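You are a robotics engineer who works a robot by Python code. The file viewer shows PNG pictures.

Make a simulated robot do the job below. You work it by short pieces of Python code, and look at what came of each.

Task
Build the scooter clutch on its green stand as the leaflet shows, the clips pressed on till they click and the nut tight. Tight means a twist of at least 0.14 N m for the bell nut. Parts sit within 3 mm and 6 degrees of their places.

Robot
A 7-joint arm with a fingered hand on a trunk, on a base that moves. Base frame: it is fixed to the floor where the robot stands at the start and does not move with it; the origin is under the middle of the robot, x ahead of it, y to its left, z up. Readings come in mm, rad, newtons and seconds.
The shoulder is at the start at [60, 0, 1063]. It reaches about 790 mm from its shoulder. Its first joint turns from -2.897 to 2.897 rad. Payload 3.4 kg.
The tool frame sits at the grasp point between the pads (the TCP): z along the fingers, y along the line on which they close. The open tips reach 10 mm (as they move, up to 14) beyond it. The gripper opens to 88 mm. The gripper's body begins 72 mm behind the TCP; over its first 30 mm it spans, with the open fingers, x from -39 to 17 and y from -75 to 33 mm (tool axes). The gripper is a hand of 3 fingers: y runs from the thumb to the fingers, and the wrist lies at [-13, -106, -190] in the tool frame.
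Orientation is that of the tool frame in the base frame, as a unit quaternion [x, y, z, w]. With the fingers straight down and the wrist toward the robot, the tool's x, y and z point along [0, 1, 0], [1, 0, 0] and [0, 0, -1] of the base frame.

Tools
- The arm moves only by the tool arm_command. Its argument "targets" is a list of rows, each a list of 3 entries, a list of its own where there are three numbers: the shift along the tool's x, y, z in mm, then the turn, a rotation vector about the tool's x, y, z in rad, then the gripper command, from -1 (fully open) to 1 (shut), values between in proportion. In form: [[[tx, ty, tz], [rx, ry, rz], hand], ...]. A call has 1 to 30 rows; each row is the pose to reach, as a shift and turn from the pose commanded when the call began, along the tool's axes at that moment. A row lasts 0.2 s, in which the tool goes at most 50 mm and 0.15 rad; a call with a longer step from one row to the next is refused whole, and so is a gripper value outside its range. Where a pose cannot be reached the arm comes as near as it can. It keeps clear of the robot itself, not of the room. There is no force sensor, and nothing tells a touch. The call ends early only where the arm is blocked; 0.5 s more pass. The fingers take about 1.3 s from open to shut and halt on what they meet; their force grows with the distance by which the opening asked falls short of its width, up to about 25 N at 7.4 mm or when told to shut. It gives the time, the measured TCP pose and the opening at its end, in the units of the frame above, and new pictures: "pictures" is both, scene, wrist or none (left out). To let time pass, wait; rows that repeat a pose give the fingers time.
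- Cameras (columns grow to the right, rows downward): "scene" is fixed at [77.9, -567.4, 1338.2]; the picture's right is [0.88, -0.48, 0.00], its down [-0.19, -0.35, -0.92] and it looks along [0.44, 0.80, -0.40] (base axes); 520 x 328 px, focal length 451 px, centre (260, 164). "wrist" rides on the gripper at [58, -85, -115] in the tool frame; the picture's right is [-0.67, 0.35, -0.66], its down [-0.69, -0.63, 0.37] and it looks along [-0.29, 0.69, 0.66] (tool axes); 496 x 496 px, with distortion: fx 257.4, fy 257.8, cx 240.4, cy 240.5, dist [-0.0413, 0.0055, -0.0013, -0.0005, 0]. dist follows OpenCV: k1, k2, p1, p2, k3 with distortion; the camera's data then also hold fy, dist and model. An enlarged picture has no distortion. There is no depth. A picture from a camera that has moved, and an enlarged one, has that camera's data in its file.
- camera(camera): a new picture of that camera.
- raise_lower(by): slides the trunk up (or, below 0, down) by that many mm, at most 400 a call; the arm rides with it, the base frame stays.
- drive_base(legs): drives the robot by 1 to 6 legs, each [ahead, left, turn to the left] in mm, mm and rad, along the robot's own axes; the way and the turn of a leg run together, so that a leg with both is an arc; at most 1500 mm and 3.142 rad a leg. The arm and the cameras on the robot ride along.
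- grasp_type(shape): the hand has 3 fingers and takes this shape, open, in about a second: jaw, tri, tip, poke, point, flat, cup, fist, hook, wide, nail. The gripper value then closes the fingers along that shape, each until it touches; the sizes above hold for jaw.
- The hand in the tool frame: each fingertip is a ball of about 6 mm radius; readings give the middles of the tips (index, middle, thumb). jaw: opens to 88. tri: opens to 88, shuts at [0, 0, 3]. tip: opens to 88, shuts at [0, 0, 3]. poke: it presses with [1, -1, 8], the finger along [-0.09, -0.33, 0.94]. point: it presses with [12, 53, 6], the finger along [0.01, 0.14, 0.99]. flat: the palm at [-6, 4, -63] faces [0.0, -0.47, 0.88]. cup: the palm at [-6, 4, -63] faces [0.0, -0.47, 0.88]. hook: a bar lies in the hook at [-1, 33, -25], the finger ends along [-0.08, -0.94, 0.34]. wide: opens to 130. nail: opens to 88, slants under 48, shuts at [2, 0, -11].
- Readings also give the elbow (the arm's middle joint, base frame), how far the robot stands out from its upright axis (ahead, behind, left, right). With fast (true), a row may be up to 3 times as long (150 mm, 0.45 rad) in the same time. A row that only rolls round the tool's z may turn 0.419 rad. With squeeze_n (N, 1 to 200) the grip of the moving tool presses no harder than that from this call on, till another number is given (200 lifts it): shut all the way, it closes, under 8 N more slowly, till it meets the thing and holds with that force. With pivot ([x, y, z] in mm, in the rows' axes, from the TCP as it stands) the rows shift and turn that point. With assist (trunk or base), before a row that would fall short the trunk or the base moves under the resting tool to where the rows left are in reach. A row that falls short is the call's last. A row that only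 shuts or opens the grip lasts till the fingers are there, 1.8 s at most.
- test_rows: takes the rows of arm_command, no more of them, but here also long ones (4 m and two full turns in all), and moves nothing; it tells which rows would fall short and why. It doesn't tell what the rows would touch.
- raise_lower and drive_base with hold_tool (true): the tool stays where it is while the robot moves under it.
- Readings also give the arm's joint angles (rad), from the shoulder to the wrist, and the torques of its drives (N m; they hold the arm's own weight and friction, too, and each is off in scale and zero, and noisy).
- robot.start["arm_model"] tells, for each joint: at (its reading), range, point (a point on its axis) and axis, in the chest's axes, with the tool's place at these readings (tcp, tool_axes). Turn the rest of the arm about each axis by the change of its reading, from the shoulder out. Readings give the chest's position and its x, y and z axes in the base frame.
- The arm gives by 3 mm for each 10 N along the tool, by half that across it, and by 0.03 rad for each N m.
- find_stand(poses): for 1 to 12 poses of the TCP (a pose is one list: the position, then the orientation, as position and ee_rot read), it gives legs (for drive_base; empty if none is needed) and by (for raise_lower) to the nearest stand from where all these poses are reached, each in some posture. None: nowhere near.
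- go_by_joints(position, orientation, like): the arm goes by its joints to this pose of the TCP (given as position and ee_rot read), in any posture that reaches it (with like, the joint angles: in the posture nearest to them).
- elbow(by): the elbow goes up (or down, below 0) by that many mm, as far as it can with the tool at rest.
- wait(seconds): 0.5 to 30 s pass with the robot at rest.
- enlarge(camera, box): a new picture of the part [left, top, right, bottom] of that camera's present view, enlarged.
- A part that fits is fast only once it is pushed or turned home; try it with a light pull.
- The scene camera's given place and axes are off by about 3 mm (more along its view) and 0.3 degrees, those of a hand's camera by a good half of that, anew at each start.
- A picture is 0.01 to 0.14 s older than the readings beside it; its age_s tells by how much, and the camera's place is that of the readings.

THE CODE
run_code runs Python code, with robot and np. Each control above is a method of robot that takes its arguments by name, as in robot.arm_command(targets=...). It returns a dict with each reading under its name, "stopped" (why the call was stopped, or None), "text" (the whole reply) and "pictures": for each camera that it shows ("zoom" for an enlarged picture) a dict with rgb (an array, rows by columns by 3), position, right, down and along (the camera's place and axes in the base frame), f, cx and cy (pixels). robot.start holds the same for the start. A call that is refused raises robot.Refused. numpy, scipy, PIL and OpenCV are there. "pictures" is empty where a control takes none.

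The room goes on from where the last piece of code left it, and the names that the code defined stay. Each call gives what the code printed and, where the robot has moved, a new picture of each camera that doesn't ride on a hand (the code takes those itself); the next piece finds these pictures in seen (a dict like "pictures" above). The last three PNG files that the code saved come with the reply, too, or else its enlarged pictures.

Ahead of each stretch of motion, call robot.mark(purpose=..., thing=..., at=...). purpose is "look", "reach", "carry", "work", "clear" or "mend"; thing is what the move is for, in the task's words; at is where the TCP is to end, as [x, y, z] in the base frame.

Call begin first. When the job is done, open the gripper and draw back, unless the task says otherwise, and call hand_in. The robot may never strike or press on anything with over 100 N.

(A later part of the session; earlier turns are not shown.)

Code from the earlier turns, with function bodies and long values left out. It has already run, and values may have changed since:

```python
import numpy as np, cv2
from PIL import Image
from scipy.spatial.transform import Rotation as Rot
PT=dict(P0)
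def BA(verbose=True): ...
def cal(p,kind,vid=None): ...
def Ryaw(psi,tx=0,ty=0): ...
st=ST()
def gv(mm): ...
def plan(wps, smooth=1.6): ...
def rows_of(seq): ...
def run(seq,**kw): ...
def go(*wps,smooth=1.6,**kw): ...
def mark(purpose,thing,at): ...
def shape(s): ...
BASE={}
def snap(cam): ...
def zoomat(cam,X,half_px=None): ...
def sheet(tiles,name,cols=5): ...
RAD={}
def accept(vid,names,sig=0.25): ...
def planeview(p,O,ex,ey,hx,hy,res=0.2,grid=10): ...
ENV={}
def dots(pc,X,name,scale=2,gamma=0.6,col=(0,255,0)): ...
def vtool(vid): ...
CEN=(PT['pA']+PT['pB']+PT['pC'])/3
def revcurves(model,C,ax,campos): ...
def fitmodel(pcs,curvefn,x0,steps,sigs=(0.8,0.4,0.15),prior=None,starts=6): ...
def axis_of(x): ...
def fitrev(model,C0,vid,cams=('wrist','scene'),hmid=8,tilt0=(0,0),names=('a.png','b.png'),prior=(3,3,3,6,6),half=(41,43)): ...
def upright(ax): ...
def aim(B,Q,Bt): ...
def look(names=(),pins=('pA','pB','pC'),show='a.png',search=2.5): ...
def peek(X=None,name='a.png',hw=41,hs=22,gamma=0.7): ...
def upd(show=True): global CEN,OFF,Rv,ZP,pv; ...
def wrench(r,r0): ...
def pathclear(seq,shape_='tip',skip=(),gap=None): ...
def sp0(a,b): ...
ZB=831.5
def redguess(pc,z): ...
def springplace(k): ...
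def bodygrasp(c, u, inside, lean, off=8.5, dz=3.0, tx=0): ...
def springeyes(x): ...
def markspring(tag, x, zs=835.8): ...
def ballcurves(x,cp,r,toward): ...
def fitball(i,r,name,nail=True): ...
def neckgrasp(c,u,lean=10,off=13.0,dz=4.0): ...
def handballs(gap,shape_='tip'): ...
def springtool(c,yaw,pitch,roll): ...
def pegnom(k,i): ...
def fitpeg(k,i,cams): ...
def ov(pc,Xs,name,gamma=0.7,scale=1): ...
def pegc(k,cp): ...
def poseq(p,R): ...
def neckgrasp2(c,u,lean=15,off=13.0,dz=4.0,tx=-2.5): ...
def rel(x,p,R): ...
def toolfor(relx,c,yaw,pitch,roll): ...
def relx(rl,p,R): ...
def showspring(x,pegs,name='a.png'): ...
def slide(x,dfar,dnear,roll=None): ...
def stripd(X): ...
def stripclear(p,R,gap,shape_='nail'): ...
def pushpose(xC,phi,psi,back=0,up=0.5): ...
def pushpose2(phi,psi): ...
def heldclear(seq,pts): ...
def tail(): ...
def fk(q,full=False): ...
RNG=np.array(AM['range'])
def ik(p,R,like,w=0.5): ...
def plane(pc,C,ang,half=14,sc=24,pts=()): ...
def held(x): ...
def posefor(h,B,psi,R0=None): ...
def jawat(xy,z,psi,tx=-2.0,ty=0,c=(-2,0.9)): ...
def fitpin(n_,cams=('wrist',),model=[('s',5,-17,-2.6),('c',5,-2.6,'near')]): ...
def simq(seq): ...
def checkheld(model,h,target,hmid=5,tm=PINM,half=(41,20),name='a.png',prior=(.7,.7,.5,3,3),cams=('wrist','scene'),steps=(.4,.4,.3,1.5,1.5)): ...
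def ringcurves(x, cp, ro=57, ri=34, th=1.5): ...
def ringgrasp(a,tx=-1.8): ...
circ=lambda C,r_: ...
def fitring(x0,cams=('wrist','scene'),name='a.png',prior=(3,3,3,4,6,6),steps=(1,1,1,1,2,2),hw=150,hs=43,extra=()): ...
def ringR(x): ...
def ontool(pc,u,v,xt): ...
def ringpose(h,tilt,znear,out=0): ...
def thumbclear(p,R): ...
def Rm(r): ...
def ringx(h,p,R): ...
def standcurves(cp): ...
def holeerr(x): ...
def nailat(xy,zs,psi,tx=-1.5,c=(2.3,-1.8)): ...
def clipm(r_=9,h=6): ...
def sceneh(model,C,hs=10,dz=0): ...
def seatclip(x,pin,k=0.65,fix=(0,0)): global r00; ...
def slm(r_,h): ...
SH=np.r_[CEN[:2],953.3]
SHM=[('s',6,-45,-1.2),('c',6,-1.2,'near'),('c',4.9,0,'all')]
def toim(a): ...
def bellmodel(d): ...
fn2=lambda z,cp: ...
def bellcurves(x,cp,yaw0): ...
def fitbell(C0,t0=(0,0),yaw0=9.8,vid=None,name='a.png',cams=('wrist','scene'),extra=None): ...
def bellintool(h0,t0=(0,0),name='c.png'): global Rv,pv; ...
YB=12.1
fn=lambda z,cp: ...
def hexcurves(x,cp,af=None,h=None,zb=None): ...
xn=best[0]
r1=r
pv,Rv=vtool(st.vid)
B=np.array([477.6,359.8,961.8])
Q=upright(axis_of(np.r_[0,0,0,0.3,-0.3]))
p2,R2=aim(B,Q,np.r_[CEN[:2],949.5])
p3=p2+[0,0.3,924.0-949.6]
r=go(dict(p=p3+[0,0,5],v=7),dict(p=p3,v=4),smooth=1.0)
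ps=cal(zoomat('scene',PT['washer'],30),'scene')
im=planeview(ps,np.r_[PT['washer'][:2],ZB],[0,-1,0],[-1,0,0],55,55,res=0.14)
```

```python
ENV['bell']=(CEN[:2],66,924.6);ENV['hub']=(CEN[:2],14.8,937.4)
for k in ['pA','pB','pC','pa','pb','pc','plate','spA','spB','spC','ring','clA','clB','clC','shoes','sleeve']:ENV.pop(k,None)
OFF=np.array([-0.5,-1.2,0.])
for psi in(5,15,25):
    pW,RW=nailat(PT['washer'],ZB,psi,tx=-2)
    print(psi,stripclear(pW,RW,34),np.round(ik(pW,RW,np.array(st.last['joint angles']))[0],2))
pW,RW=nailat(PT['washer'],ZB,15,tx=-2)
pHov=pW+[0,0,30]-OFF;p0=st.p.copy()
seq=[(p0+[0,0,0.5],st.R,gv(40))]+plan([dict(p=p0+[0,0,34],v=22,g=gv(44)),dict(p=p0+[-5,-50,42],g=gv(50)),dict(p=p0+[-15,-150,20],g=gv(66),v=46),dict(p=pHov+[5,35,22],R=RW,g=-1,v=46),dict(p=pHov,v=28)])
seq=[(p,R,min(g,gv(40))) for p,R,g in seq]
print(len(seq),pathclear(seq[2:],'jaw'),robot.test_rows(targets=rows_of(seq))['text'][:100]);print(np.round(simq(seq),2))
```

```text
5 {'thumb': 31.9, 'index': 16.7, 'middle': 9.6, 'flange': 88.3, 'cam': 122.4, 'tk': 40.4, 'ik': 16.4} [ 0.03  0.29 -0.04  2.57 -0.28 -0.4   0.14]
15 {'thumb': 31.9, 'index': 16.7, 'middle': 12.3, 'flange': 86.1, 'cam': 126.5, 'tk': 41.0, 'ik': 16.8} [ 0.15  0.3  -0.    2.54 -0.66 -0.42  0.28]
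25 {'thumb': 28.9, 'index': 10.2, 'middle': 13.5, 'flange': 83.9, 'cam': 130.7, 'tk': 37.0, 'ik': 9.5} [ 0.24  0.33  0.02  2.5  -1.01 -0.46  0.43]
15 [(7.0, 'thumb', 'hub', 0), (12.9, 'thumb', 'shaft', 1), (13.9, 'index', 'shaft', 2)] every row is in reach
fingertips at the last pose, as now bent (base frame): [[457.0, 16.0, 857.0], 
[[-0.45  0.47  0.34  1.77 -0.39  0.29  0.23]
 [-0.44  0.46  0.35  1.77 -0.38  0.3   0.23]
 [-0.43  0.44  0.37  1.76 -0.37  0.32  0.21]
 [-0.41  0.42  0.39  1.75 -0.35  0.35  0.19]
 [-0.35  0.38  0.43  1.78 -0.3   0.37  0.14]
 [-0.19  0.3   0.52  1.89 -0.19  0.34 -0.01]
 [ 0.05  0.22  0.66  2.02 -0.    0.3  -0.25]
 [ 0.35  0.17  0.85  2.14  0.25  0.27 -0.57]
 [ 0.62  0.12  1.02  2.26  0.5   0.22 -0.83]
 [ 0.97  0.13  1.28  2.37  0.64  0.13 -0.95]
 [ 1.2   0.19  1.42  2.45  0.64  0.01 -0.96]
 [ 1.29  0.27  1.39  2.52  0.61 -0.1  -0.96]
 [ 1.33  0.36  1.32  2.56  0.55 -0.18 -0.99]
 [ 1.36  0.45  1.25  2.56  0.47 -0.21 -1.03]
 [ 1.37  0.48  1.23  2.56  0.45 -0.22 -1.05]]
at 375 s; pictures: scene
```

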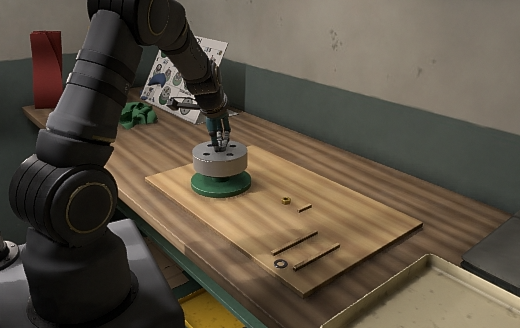

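```python
mark('clear','bell',p0+[0,0,34])
mark('reach','washer',pHov)
r=run(seq)
r=shape('nail')
xs=None
snap('scene');xs=fitbell(np.r_[CEN[:2],924.5],yaw0=YB,cams=('scene',),name='c.png',extra=lambda cp:revcurves(SHM,SH,[0,0,1],cp)[0])
look(names=['washer'],pins=(),show='b.png')
Image.fromarray(BASE['wrist']['rgb']).resize((992,992)).save('w.png')
```

```text
t 380.2 pos [441.8, 6.6, 859.5] err [-0.54 -2.45  1.44] rot err mrad [-5.03  2.84  3.51] gap 87.7 stopped None
  tips [[5.8, 49.1, 1.7], [-9.7, 48.8, 3.8], [0.3, -50.1, 1.4]] q [1.375, 0.482, 1.234, 2.553, 0.492, -0.209, -1.105] tq [-0.23, -3.78, 2.15, -3.12, 0.02, -0.22, 0.05]
t 381.1 pos [441.8, 6.5, 859.5] err [-0.54 -2.55  1.44] rot err mrad [-5.03  2.84  3.51] gap 86.2 stopped None
  tips [[-0.5, 48.0, 1.2], [-7.0, -2.7, -36.5], [0.3, -50.1, 1.4]] q [1.375, 0.482, 1.234, 2.553, 0.492, -0.209, -1.105] tq [-0.04, -4.01, 2.36, -2.86, -0.04, -0.16, 0.06]
bell [476.79 357.02 925.96] tilt [0.47 3.04] yaw 8.426231804572835 0.09
W101 {'washer': [0.7, -0.9]}
at 381 s; pictures: scene, c.png, b.png, w.png
```

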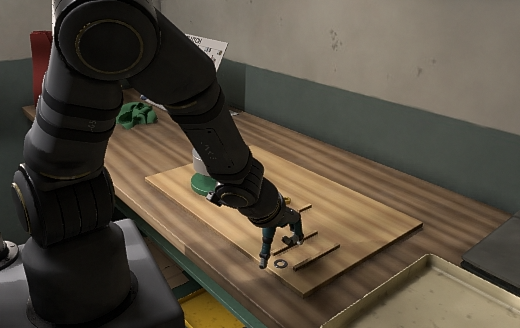

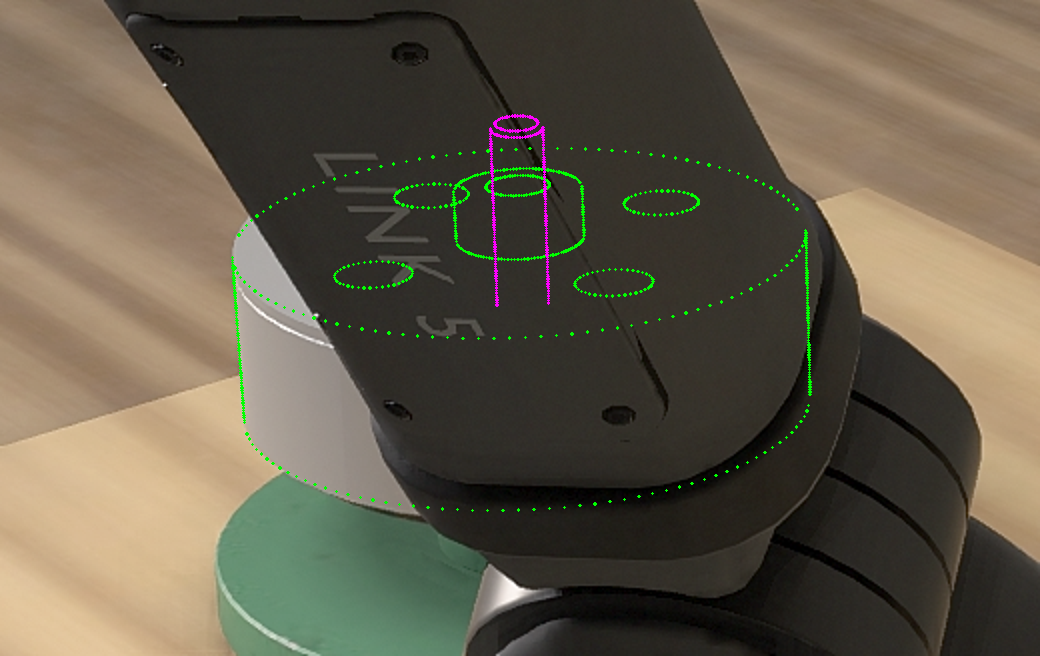

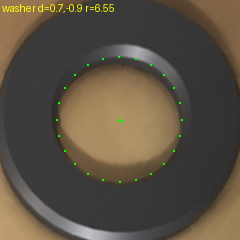

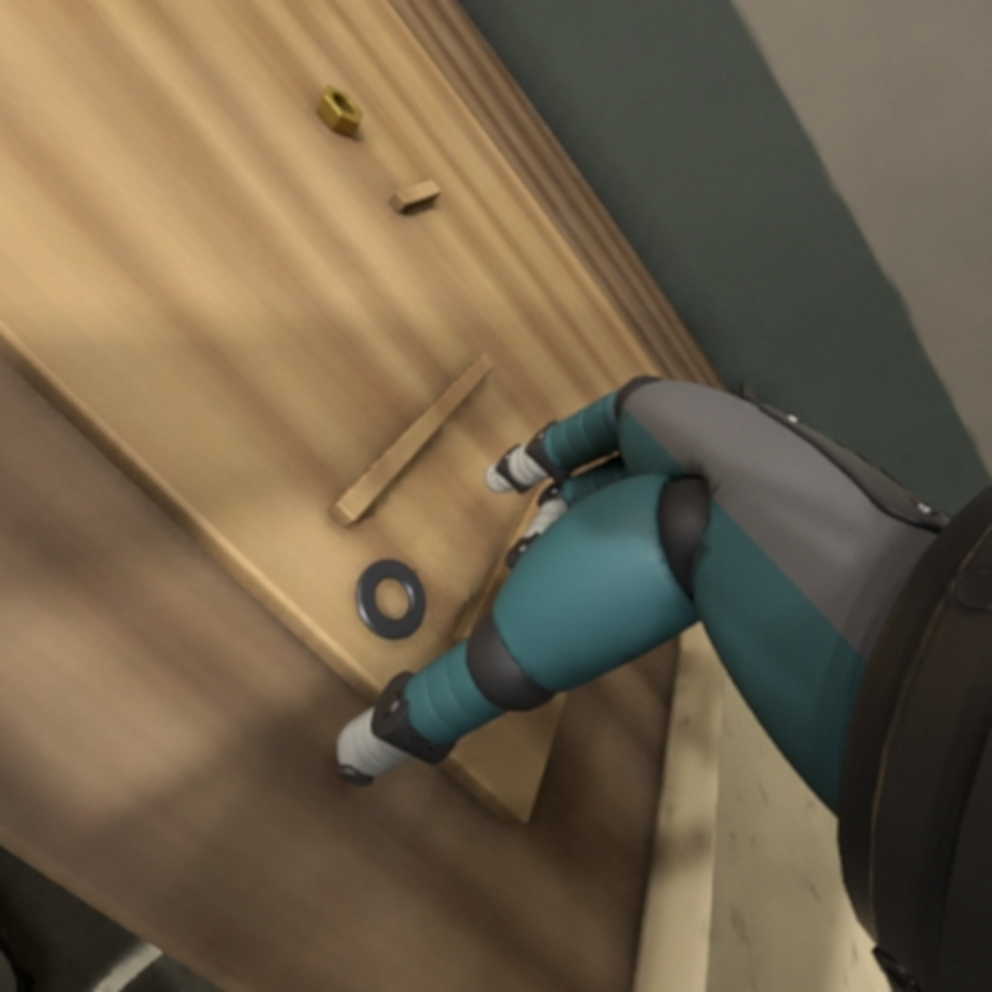

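```python
accept(st.vid,['washer'],0.2);BA(False);upd()
WC=np.r_[PT['washer'][:2],ZB]
def wmodel(ro,h,ri=6.55): return [('c',ro,h-0.7,'far'),('c',ro,0.6,'near'),('c',ri,h-0.7,'near'),('c',ri,0.6,'far'),('c',ri+0.7,h,'far')]
pw=cal(zoomat('wrist',WC,30),'wrist',st.vid);ps=cal(zoomat('scene',WC,14),'scene')
fn=lambda x,cp:revcurves(wmodel(x[2],x[3]),WC+[x[0],x[1],0],[0,0,1],cp)
xw,s=fitmodel([pw,ps],fn,[0,0,12.7,2.2],[.3,.3,.3,.3],sigs=(.4,.2,.1));print(xw,s)
sheet([ov(p,[(fn(xw,np.array(p['position']))[0],(0,255,0))],None,scale=1.3) for p in(pw,ps)],'a.png')
ks=[k for k in st.log[-1][3].keys()];print(ks)
tk=[k for k in ks if 'tip' in k][0]
for p,R,g,r_ in st.log:
    T=np.array(r_[tk]);T=(T-np.array(r_['position']))@Rot.from_quat(r_['ee_rot']).as_matrix() if abs(T).max()>200 else T
    if T[1][2]<-25 and T[0][2]<-2 and 22<44*(1-g)<48: print(round(44*(1-g),1),np.round(T[0],1),np.round(T[2],1),np.round(p[2],1))
```

```text
OFF [ 0.12 -2.06  1.31] rot [-2.5   5.08  5.29] CEN [477.88 359.37 917.87]
[ 0.41  0.01 12.88  1.82] 0.296533124791691
['stopped', 'text', 'clock', 'position', 'ee_rot', 'finger_gap', 'shape', 'fingertips', 'joint angles', 'joint torques', 'elbow', "joints allow a turn about the tool's z of", 'trunk travel left (down, up)', 'robot x, y, heading', 'stands out', 'chest position', 'chest axes']
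47.0 [ -0.1  29.3 -11.1] [ -0.1 -28.6 -10.9] 845.5
47.0 [ -0.1  29.3 -11.1] [ -1.  -30.1 -10.6] 827.7
28.0 [ 0.7 20.3 -9.6] [  1.3 -20.2 -10.7] 881.4
45.0 [ -0.2  28.6 -10.1] [  0.1 -29.2 -11. ] 925.0
32.0 [  1.4  21.1 -10.9] [  0.7 -24.  -10.8] 839.3
32.0 [  0.9  22.2 -11.1] [  1.3 -23.4 -11.4] 827.1
28.0 [ 1.4 19.8 -9.9] [  1.2 -19.9 -10.9] 839.4
28.0 [ 1.4 19.8 -9.9] [  1.2 -19.9 -10.9] 826.1
24.0 [  0.4  18.7 -10.2] [  1.8 -18.8 -10.3] 910.2
24.0 [  0.4  18.7 -10.2] [  1.8 -18.8 -10.3] 918.0
27.0 [  1.3  18.4 -11.3] [  1.1 -20.3 -11.1] 917.1
27.0 [  1.3  18.4 -11.3] [  1.1 -20.3 -11.1] 908.7
27.0 [  1.1  20.  -10.1] [  1.2 -19.9 -11. ] 911.3
27.0 [  1.1  20.  -10.1] [  1.2 -19.9 -11. ] 838.2
27.0 [  1.1  20.  -10.1] [  1.5 -20.2 -12.1] 826.9
27.0 [ 1.6 19.9 -9.7] [  1.7 -19.7 -11.5] 911.1
27.0 [ 1.  19.8 -9.5] [  0.5 -20.7 -11.4] 838.6
27.0 [ 1.  19.8 -9.5] [  0.8 -19.6 -11.6] 825.9
27.0 [  0.8  18.7 -11.1] [  1.2 -20.1 -11. ] 838.8
27.0 [  0.8  18.7 -11.1] [  1.2 -20.1 -11. ] 827.3
27.0 [  0.5  19.9 -10.7] [  1.1 -19.7 -12.2] 913.8
at 381 s; pictures: a.png
```

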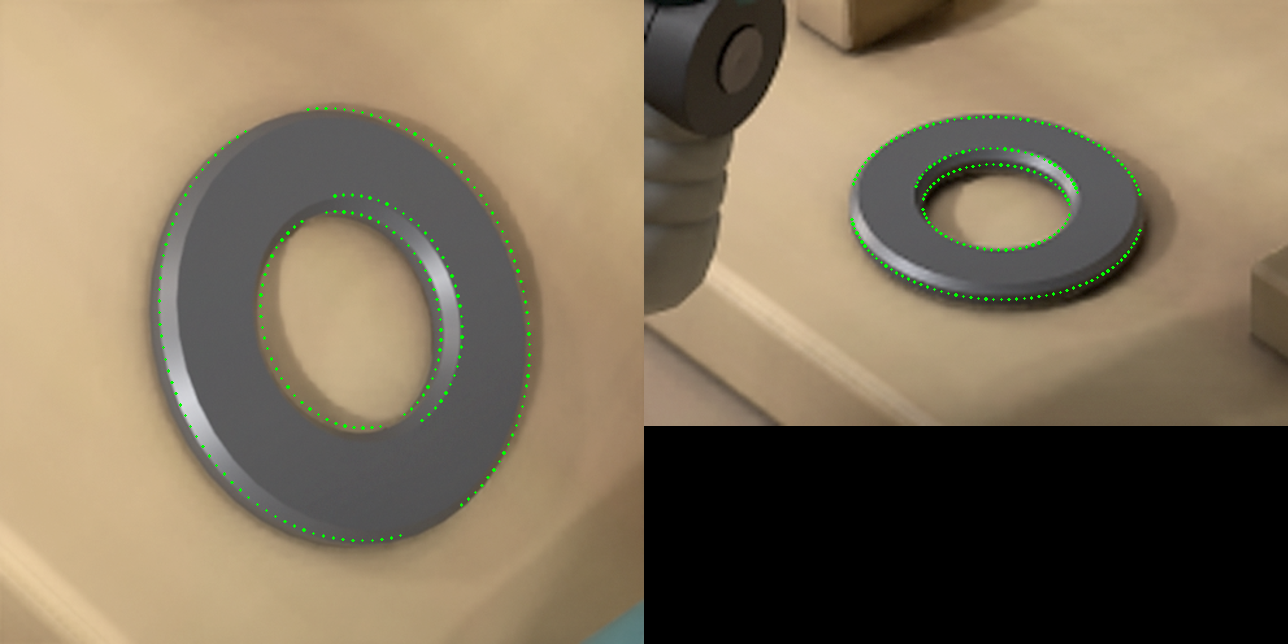

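```python
WM=wmodel(12.9,2.0)
pW,RW=nailat(WC+[0.2,0,0],ZB,15,tx=-2.3)
pWc=pW-OFF
mark('reach','washer',pW)
seq=plan([dict(p=pWc+[0,0,22],g=gv(42),R=RW),dict(p=pWc+[0,0,16],g=gv(35),n=1),dict(p=pWc+[0,0,4],v=9)],smooth=1.0)
r=run(seq,squeeze_n=10);r0=r
look(names=['washer'],pins=(),show=None);accept(st.vid,['washer'],0.2);BA(False);upd()
print('washer in tool',Rv.T@(WC-pv))
peek(WC+[0,0,4],hw=55,hs=25)
```

```text
t 383.1 pos [442.8, 9.5, 833.0] err [ 0.85 -0.37  2.24] rot err mrad [2.33 6.19 6.47] gap 36.0 stopped None
  tips [[0.5, 22.9, -11.6], [-6.9, -3.7, -40.1], [0.4, -25.1, -12.4]] q [1.279, 0.644, 1.101, 2.543, 0.44, -0.335, -1.168] tq [0.17, -5.38, 2.96, -2.01, -0.08, -0.17, 0.09]
W102 {'washer': [-0.6, -0.4]}
OFF [-0.31 -1.67  0.77] rot [3.15 4.74 4.63] CEN [477.88 359.37 917.88]
washer in tool [ 1.87 -1.81 -0.03]
at 383 s; pictures: scene, a.png
```

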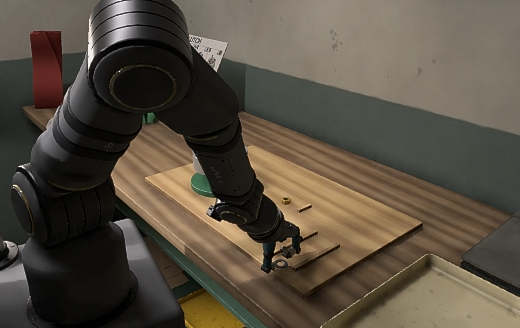

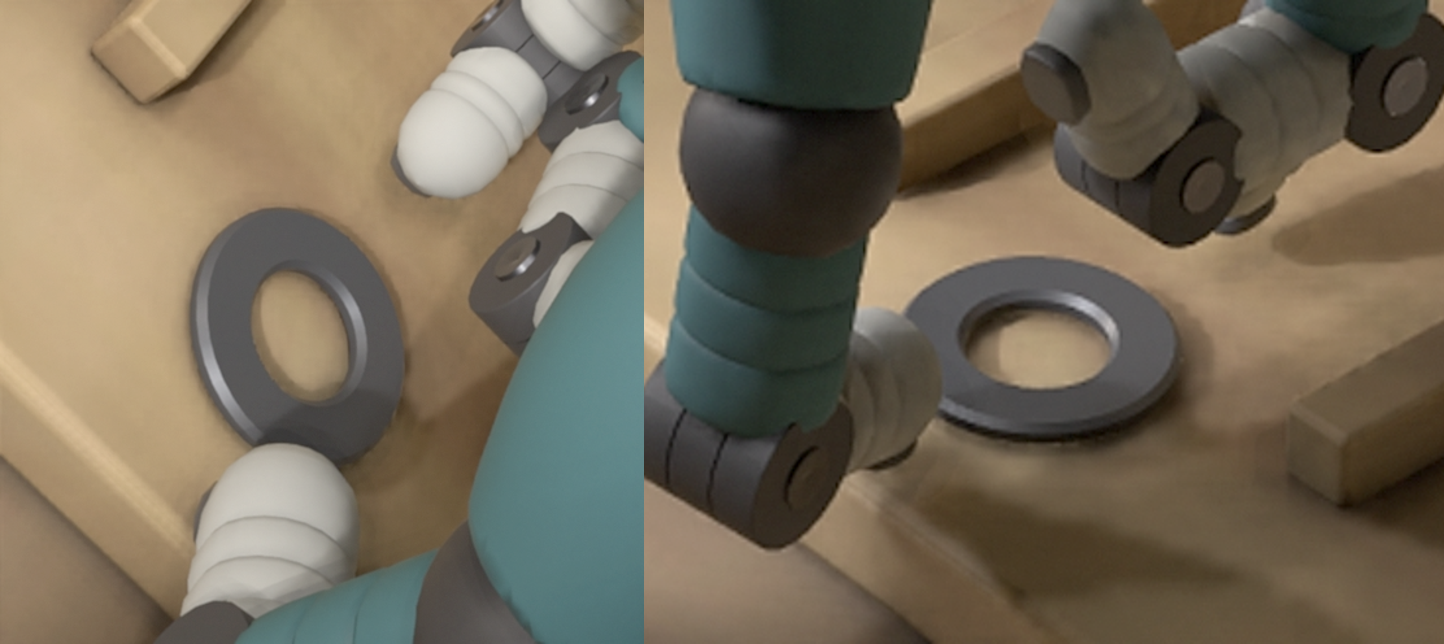

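```python
pd=st.p+Rv@np.array([-0.3,0,0])+[0,0,-4.2]
seq=[((st.p+pd)/2,st.R,gv(35)),(pd,st.R,gv(35))]+[(pd,st.R,1.0)]*4
r=run(seq,squeeze_n=10);print(wrench(r,r0))
peek(WC+[0,0,4],hw=55,hs=25)
```

```text
t 385.8 pos [441.0, 8.2, 828.8] err [-1.03 -1.38  2.24] rot err mrad [2.33 6.19 6.47] gap 18.1 stopped None
  tips [[2.2, 15.4, -9.9], [-7.3, -3.8, -46.5], [1.5, -17.0, -11.5]] q [1.267, 0.66, 1.086, 2.539, 0.433, -0.346, -1.171] tq [0.19, -5.64, 2.7, -1.87, -0.09, -0.13, 0.05]
[ 0.55  0.54 -0.25  0.56 -0.64 -0.08]
at 386 s; pictures: scene, a.png
```

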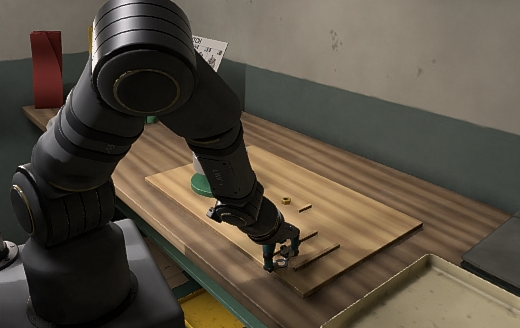

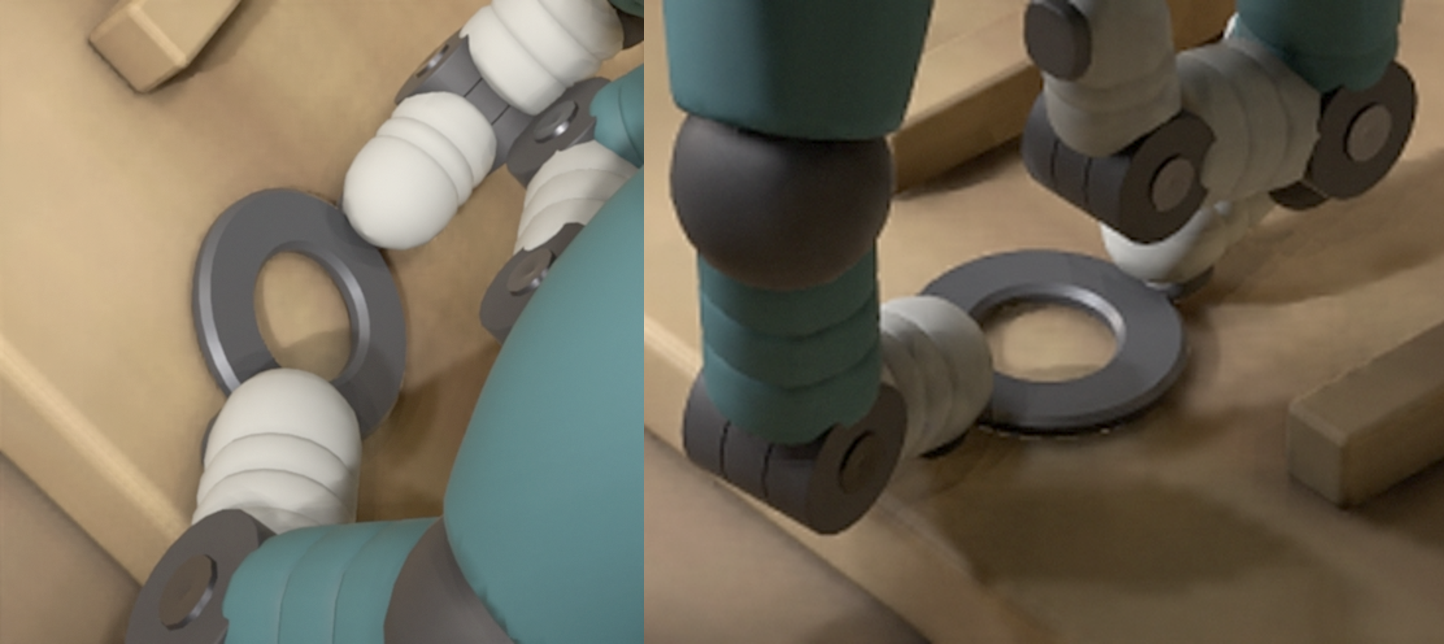

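```python
mark('carry','washer',st.p+[0,0,22])
p0=st.p.copy()
r=go(dict(p=p0+[0,0,6],v=5),dict(p=p0+[0,0,22],v=9),smooth=1.0)
look(pins=(),show=None);pv,Rv=vtool(st.vid)
x=fitrev(WM,pv+Rv@np.array([1.9,-1,-4.5]),st.vid,hmid=1,half=(36,16),prior=(3,3,2,10,10))
hW=held(x);print(hW)
```

```text
t 387.0 pos [442.1, 7.5, 850.2] err [ 0.07 -2.08  1.64] rot err mrad [-0.47  5.82  6.41] gap 17.8 stopped None
  tips [[2.2, 15.4, -9.9], [-6.7, -1.7, -48.3], [1.5, -17.0, -11.5]] q [1.337, 0.55, 1.182, 2.55, 0.473, -0.26, -1.129] tq [0.56, -4.91, 2.84, -2.42, -0.07, -0.09, 0.08]
W103 {}
fit bottom [441.88  10.27 851.38] tilt deg (top toward +x,+y) [-0.06  1.11] score 0.290
(array([ 2.25, -0.77, -2.77]), array([ 0.02,  0.04, -1.  ]))
at 387 s; pictures: scene, a.png
```

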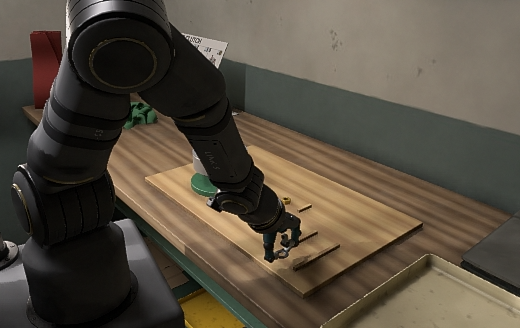

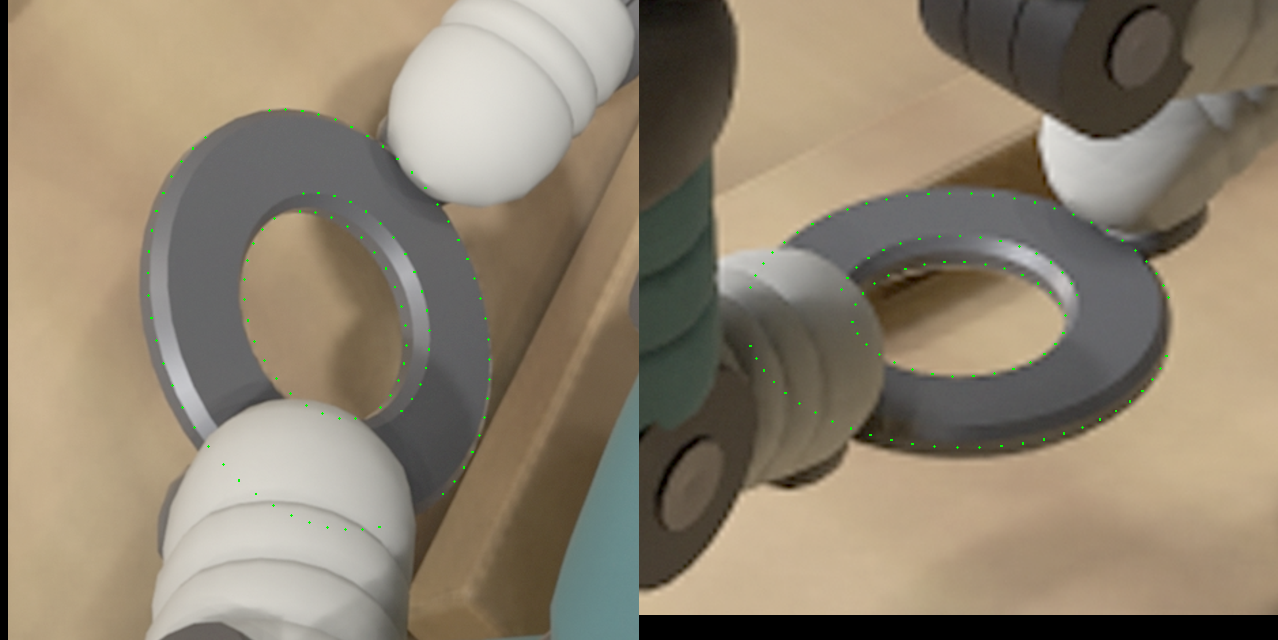

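```python
hW=(np.array([2.1,-1.0,-3.3]),hW[1]);OFF=np.array([-0.3,-1.4,0.2])
pH,RH=posefor(hW,SH+[0,0,4.5],15,R0=st.R);pH=pH-OFF
p0=st.p.copy()
seq=plan([dict(p=p0+[3,25,35],v=28),dict(p=p0+[14,130,90],v=42),dict(p=pH+[-8,-100,14],R=RH,v=42),dict(p=pH+[-1,-18,8],v=36),dict(p=pH,v=14)],smooth=2.0)
print(len(seq),pathclear(seq,'nail',gap=20),robot.test_rows(targets=rows_of(seq))['text'][:60]);print(np.round(simq(seq),2)[::3])
mark('carry','washer',pH)
r=run(seq)
look(pins=(),show=None);pv,Rv=vtool(st.vid);print(pv-st.p)
Image.fromarray(BASE['wrist']['rgb']).resize((992,992)).save('w.png')
xb=fitbell(np.r_[CEN[:2],924.5],yaw0=YB,vid=st.vid,cams=('wrist',),name='c.png')
xs=fitbell(np.r_[CEN[:2],924.5],yaw0=YB,cams=('scene',),name='b.png')
```

```text
14 [(9.4, 'index', 'shaft', 13), (10.2, 'index', 'shaft', 12), (14.6, 'index', 'shaft', 11)] every row is in reach
fingertips at the last pose, as now be
[[ 1.35  0.52  1.22  2.57  0.49 -0.27 -1.11]
 [ 1.51  0.15  1.68  2.53  0.8  -0.08 -0.96]
 [ 0.97  0.3   1.57  2.31  1.78 -0.45 -1.75]
 [ 0.31  0.55  1.25  1.99  1.73 -0.78 -1.66]
 [ 0.01  0.72  1.12  1.77  1.65 -0.92 -1.62]]
t 391.5 pos [480.2, 357.9, 955.6] err [ 0.4 -1.2  1.3] rot err mrad [-1.87 -0.68  2.4 ] gap 17.7 stopped None
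  tips [[1.9, 14.3, -10.2], [-6.7, -1.7, -48.3], [1.5, -17.0, -11.5]] q [-0.035, 0.674, 1.054, 1.765, 1.703, -0.869, -1.635] tq [-0.53, -8.84, 3.46, -3.9, -0.41, 0.06, 0.09]
W104 {}
[ 0.94 -3.33 -0.17]
bell [479.52 358.43 923.83] tilt [-0.01  0.01] yaw 12.168884071225849 0.28
bell [478.09 359.95 924.41] tilt [ 0.01 -0.32] yaw 12.628100715636593 0.37
at 391 s; pictures: scene, w.png, c.png, b.png
```

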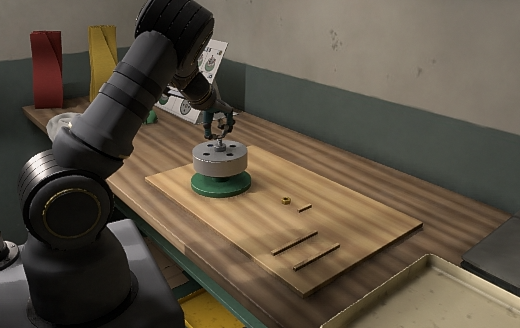

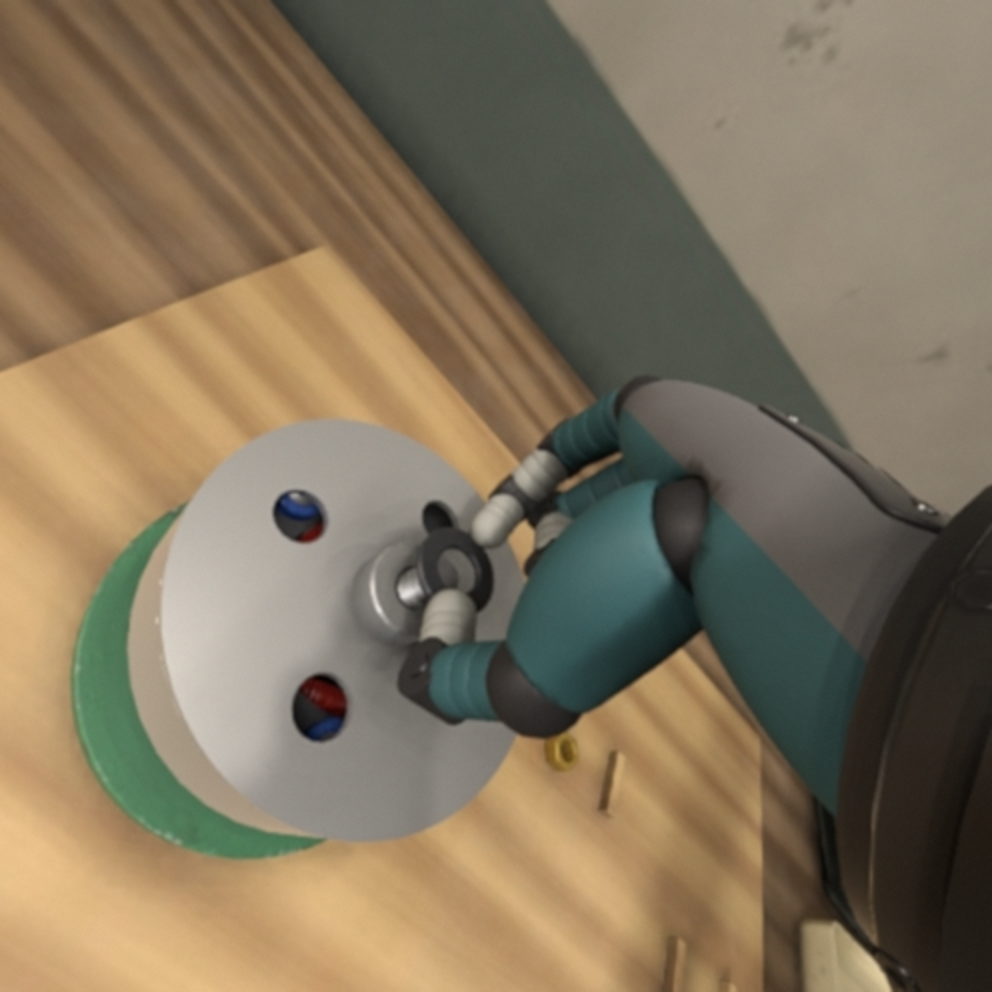

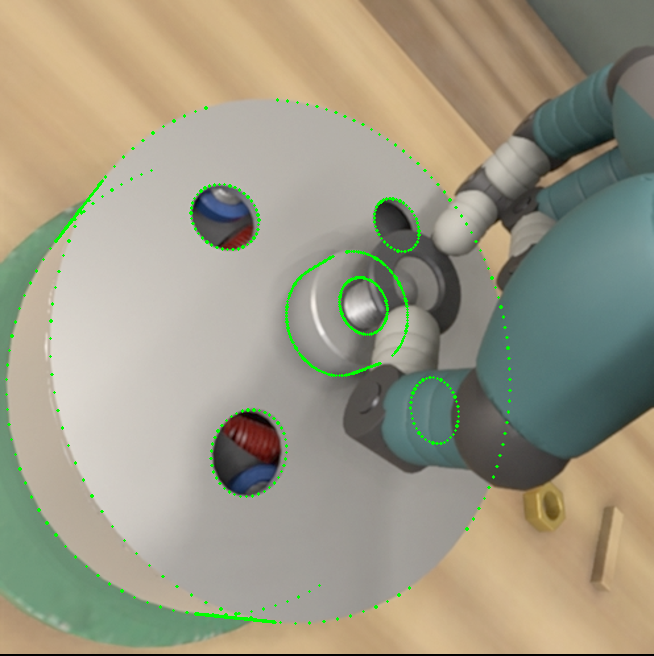

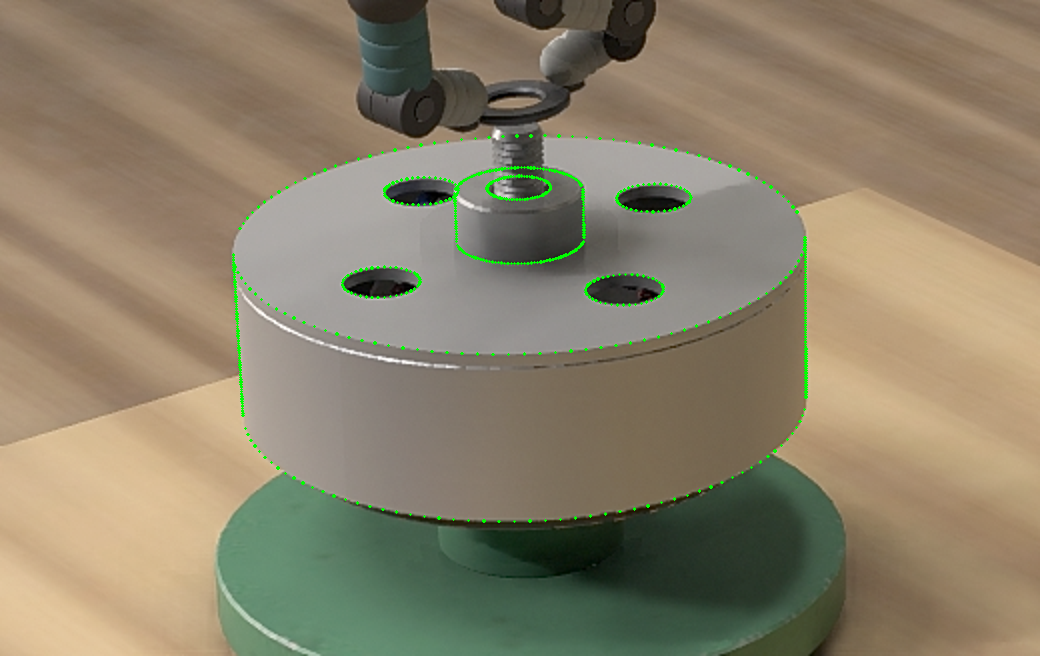

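```python
BT=np.r_[CEN[:2]+[0.1,0.1],924.3];YB=12.4
def regbell(name=None):
    global pv,Rv,CORR,OFF,YB
    look(pins=(),show=None);pv,Rv=vtool(st.vid)
    pc=cal(zoomat('wrist',BT,130),'wrist',st.vid)
    fn=lambda z,cp:bellcurves(np.r_[z[:3],0,0,z[3]],cp,YB)
    z,s=fitmodel([pc],fn,list(BT)+[0],[1,1,1,2],sigs=(1.5,.7,.35,.2));CORR=BT-z[:3];pv=pv+CORR;OFF=pv-st.p
    if name: ov(pc,[(fn(z,np.array(pc['position']))[0],(0,255,0))],name,scale=1.3)
    print('reg score %.2f'%s,'corr',CORR,'bell yaw',YB+z[3],'OFF',OFF);return z
def wcam(X,half):
    pc=dict(cal(zoomat('wrist',X,half),'wrist',st.vid));pc['position']=np.array(pc['position'])+CORR;return pc
def fit2(fn,x0,steps,prior,X,half=(41,16),name='a.png',extra=None,cams=(0,1)):
    pcs=[wcam(X,half[0]),cal(zoomat('scene',X,half[1]),'scene')]
    x,s=fitmodel([pcs[i] for i in cams],fn,x0,steps,prior=np.array(prior),sigs=(.5,.3,.15))
    ims=[ov(pc,[(fn(x,np.array(pc['position']))[0],(0,255,0))]+([(extra(np.array(pc['position']))[::2],(255,0,255))] if extra else []),None,scale=sc) for pc,sc in zip(pcs,(1.32,2))]
    im=Image.new('RGB',(ims[0].width+800,656));im.paste(ims[0],(0,0));im.paste(ims[1].crop((120,0,920,656)),(ims[0].width,0));im.save(name);return x,s
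regbell()
SHM2=[('s',6,-15,-1.2),('c',6,-1.2,'near'),('c',4.9,0,'all')]
shx=lambda cp:revcurves(SHM2,SH,[0,0,1],cp)[0]
B0=pv+Rv@hW[0]
x,s=fit2(lambda x,cp:revcurves(WM,x[:3],axis_of(x),cp),list(B0)+[0,0],[.4,.4,.3,1.5,1.5],[1,1,1,5,5],B0-[0,0,3],extra=shx)
print(B0-SH,x[:3]-SH,x[3:],s)
```

```text
W105 {}
reg score 0.27 corr [-1.53  1.07  0.27] bell yaw 12.351151687379962 OFF [-0.59 -2.27  0.09]
[-0.3  -0.87  4.39] [-0.62 -0.45  4.17] [-4.48  0.64] 0.28199696789598533
at 391 s; pictures: a.png
```

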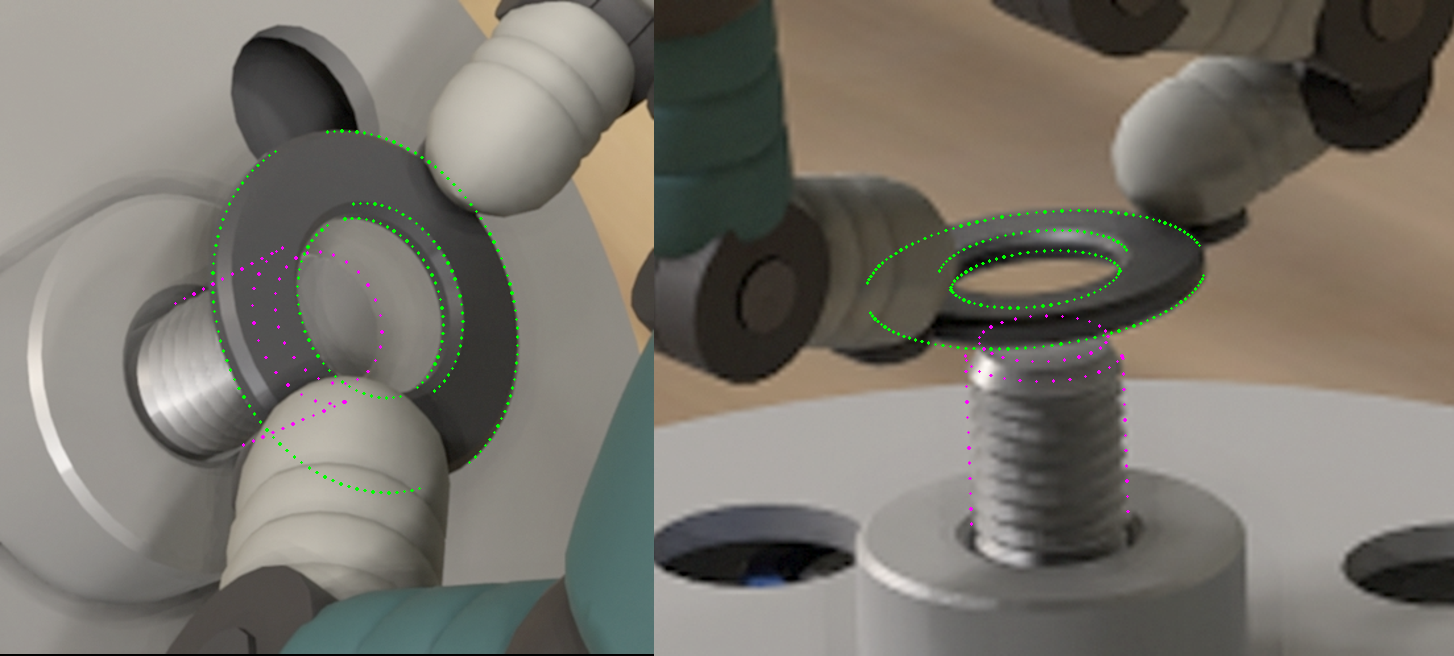

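```python
B=x[:3];Q=upright(axis_of(np.r_[0,0,0,-2,0.3]))
p1,R1=aim(B,Q,SH+[0,0,2]);p2,_=aim(B,Q,np.r_[CEN[:2],941.0])
mark('carry','washer',p2)
r0=st.last
r=go(dict(p=p1,R=R1,n=1.2),dict(p=p1-[0,0,5],v=4),dict(p=p2,v=6),smooth=1.0);print(wrench(r,r0))
peek(SH-[0,0,8],hw=45,hs=18)
```

```text
t 393.0 pos [478.9, 357.9, 938.4] err [-1.4  -1.67  0.66] rot err mrad [-2.21  3.54  3.15] gap 17.6 stopped None
  tips [[1.9, 14.3, -10.2], [-6.7, -1.7, -48.3], [1.5, -17.0, -11.5]] q [-0.044, 0.714, 1.037, 1.752, 1.703, -0.853, -1.637] tq [0.56, -9.1, 3.64, -3.9, -0.39, 0.15, 0.11]
[ 1.24  4.9  -1.72  4.28 -1.37 -0.69]
at 393 s; pictures: scene, a.png
```

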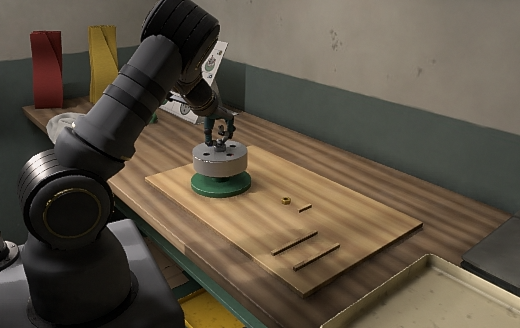

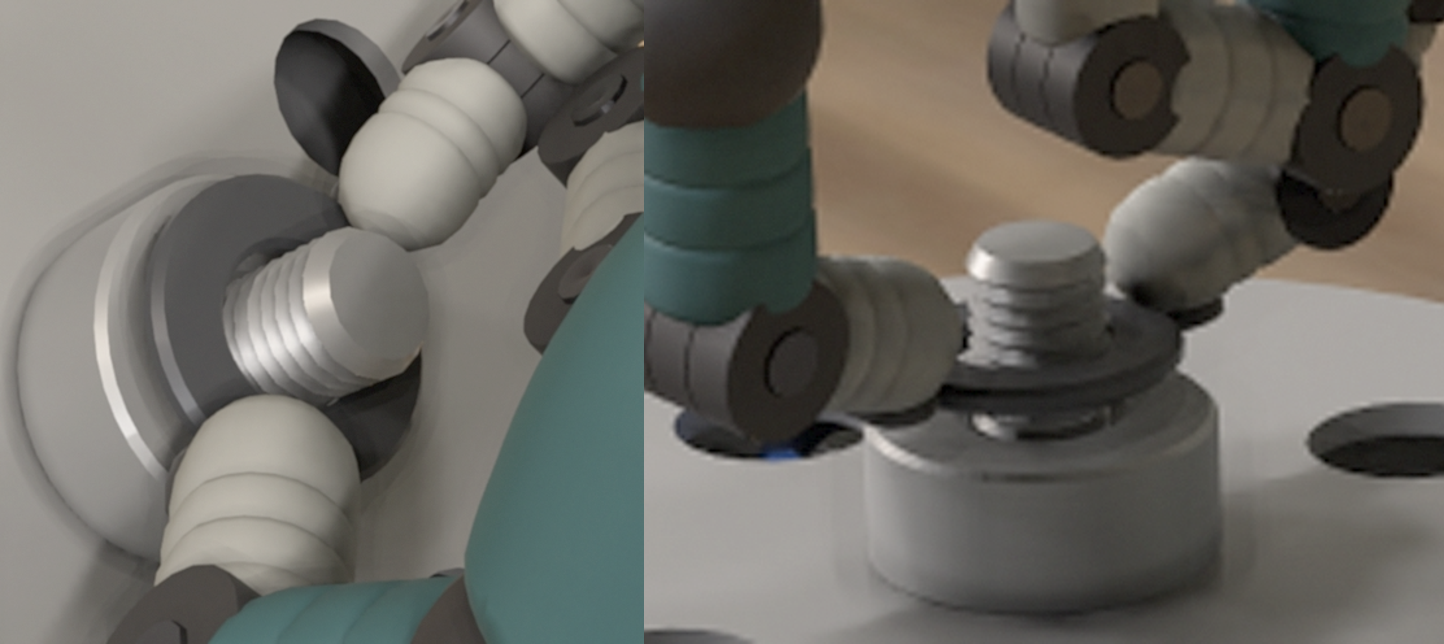

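```python
print(RNG.T)
seen_=set()
for p,R,g,r_ in st.log:
    if r_['shape'] in('tip','tri'):
        T=(np.array(r_['fingertips'])-np.array(r_['position']))@Rot.from_quat(r_['ee_rot']).as_matrix()
        k=(round(44*(1-g)),round(r_['finger_gap']/3))
        if k not in seen_: seen_.add(k);print(r_['shape'],round(44*(1-g),1),r_['finger_gap'],np.round(T,1).tolist())
def rollseq(a,b,z=955,step=10):
    n=int(abs(b-a)/step)
    return [(np.r_[CEN[:2],z],Ryaw(ps),st.g) for ps in np.linspace(a,b,n+1)]
for a,b in((15,175),(15,-105)):
    print(robot.test_rows(targets=rows_of(rollseq(a,b)))['text'][:700])
print(st.last['text'])
```

```text
[[-2.86 -1.47 -2.57  0.03 -2.86 -2.01 -3.  ]
 [ 2.86  2.06  2.57  2.57  2.86  2.01  3.  ]]
tip 34.0 30.3 [[-150.9, -470.1, 1016.1], [-172.6, -478.6, 1059.2], [-191.7, -470.0, 1016.9]]
tip 34.0 34.3 [[6.3, -606.5, 874.0], [-14.6, -624.1, 915.5], [-36.1, -626.4, 874.9]]
tip 0 9.6 [[-15.6, -609.2, 844.8], [-19.3, -624.3, 893.5], [-29.5, -622.2, 846.9]]
tip 25.0 27.3 [[-191.5, -561.1, 876.1], [-208.7, -572.6, 920.7], [-226.7, -563.7, 878.0]]
tip 40.0 39.5 [[355.3, -326.2, 905.2], [359.8, -355.4, 947.8], [351.2, -377.4, 905.9]]
tip 19.0 20.4 [[-57.8, -383.8, 929.3], [-57.7, -392.8, 975.4], [-86.1, -386.8, 941.7]]
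tip 0 2.6 [[-63.5, -383.0, 930.5], [-55.7, -393.2, 978.4], [-79.5, -386.2, 938.4]]
tip 0 0.2 [[-59.7, -384.4, 949.8], [-50.4, -392.3, 995.7], [-69.2, -385.8, 954.5]]
would fall short: row 7, 8, 9, 10, 11, 12, 13, 14, 15, 16, 17 (row 7: joint 7 at its end (1 is at the shoulder); short by 0.0 mm and 0.052 rad; no clear posture reaches the last pose from here; it does with the base 100.0 mm ahead and 0.0 to the left; it does with the tool turned by [-0.052, -0.524, 0.0] rad about the base axes; with assist the robot looks for a place from which the rows are in reach)
fingertips at the last pose, as now bent (base frame): [[463.0, 357.0, 965.0], [480.0, 365.0, 1003.0], [494.0, 355.0, 966.0]]
would fall short: row 11, 12, 13 (row 11: joint 6 at its end (1 is at the shoulder); short by 0.0 mm and 0.105 rad; no clear posture reaches the last pose from here; it does with the base 71.0 mm ahead and 71.0 to the left; it does with the tool turned by [0.506, -0.14, 0.0] rad about the base axes; with assist the robot looks for a place from which the rows are in reach)
fingertips at the last pose, as now bent (base frame): [[475.0, 344.0, 965.0], [471.0, 362.0, 1003.0], [483.0, 374.0, 966.0]]
clock: 393.0
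position: [478.9, 357.9, 938.4]
ee_rot: [0.608, 0.794, 0.012, -0.013]
finger_gap: 17.6
shape: nail
fingertips: [[1.9, 14.3, -10.2], [-6.7, -1.7, -48.3], [1.5, -17.0, -11.5]]
joint angles: [-0.044, 0.714, 1.037, 1.752, 1.703, -0.853, -1.637]
joint torques: [0.56, -9.1, 3.64, -3.9, -0.39, 0.15, 0.11]
elbow: [288.0, 37.2, 1251.6]
joints allow a turn about the tool's z of: [1.571, -0.873]
trunk travel left (down, up): [-536.0, 54.0]
robot x, y, heading: [47.8, -1.7, -0.003]
stands out: [482.0, 261.0, 401.0, 237.0]
chest position: [45.6, 1.3, 1062.4]
chest axes: [[1.0, -0.0002, 0.0002], [0.0002, 1.0, -0.001], [-0.0002, 0.001, 1.0]]
at 393 s; pictures: scene
```

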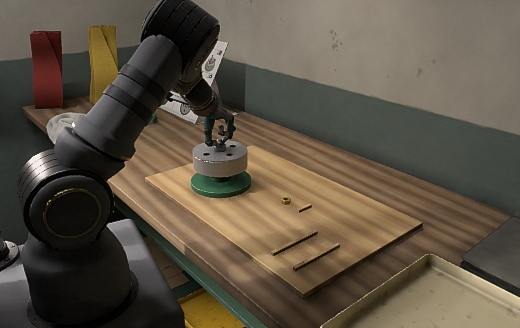

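```python
import re
for p,R,g,r_ in st.log:
    if r_['shape'] in('tip',) and r_['finger_gap']<42:
        k=('t',round(44*(1-g)),round(r_['finger_gap']/3))
        if k not in seen_: seen_.add(k);print(round(44*(1-g),1),r_['finger_gap'],r_['fingertips'])
NC=np.r_[xn[:2],ZB]
def trial(psn,pst=120,pend=-60,mid=None):
    s=[(st.p+[0,0,32],st.R,0)]
    if mid: s+=mid
    s+=[(np.r_[NC[:2],975],Ryaw(psn),0),(NC+[0,0,11],Ryaw(psn),0),(np.r_[NC[:2],960],Ryaw(psn),0),(np.r_[CEN[:2],975],Ryaw(pst),0)]
    n0=len(s);ps=np.arange(pst,pend-1,-10.)
    s+=[(np.r_[CEN[:2],958],Ryaw(a),0) for a in ps]
    t=robot.test_rows(targets=rows_of(s))['text'].split('\n')[0]
    print(psn,pst,'n0',n0,t[:170]);return s
for psn in(13.2,73.2):
    for pst in(70,100,120): s=trial(psn,pst,-80)
```

```text
34.0 30.3 [[0.7, 19.0, 3.2], [-7.8, -2.7, -39.9], [0.8, -21.8, 2.4]]
34.0 34.3 [[-0.1, 22.9, 2.7], [-7.2, -3.5, -38.9], [-0.1, -24.0, 1.7]]
0 9.6 [[5.8, 7.0, 3.3], [-6.5, -2.6, -45.4], [-0.1, -11.1, 1.2]]
25.0 27.3 [[-0.3, 16.6, 2.3], [-7.1, -4.3, -41.7], [0.3, -18.8, 2.6]]
40.0 39.5 [[0.0, 25.4, 2.9], [-6.9, -3.3, -39.7], [-0.3, -26.0, 2.1]]
19.0 20.4 [[0.4, 14.8, 2.8], [-6.8, -3.2, -40.0], [0.6, -16.2, 1.9]]
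0 2.6 [[1.7, 8.8, 4.4], [-7.4, -2.9, -43.0], [0.3, -9.2, 3.0]]
0 0.2 [[0.5, 5.7, 4.0], [-6.5, -3.7, -42.1], [0.2, -5.0, 3.2]]
13.2 70 n0 5 every row is in reach
13.2 100 n0 5 would fall short: row 5, 6, 7, 8, 9 (row 5: joint 7 at its end (1 is at the shoulder); short by 77.0 mm and 0.646 rad; the last pose is in reach with the trunk moved by 5
13.2 120 n0 5 would fall short: row 5, 6, 7, 8, 9, 10, 11 (row 5: joint 7 at its end (1 is at the shoulder); short by 99.0 mm and 1.012 rad; the last pose is in reach with the trunk mo
73.2 70 n0 5 would fall short: row 2, 3, 4, 5 (row 2: joint 7 at its end (1 is at the shoulder); short by 48.0 mm and 0.262 rad; the last pose is in reach with the trunk moved by 50.0
73.2 100 n0 5 would fall short: row 2, 3, 4, 5, 6, 7, 8, 9 (row 2: joint 7 at its end (1 is at the shoulder); short by 48.0 mm and 0.262 rad; the last pose is in reach with the trunk m
73.2 120 n0 5 would fall short: row 2, 3, 4, 5, 6, 7, 8, 9, 10, 11 (row 2: joint 7 at its end (1 is at the shoulder); short by 48.0 mm and 0.262 rad; the last pose is in reach with the
at 393 s; pictures: scene
```

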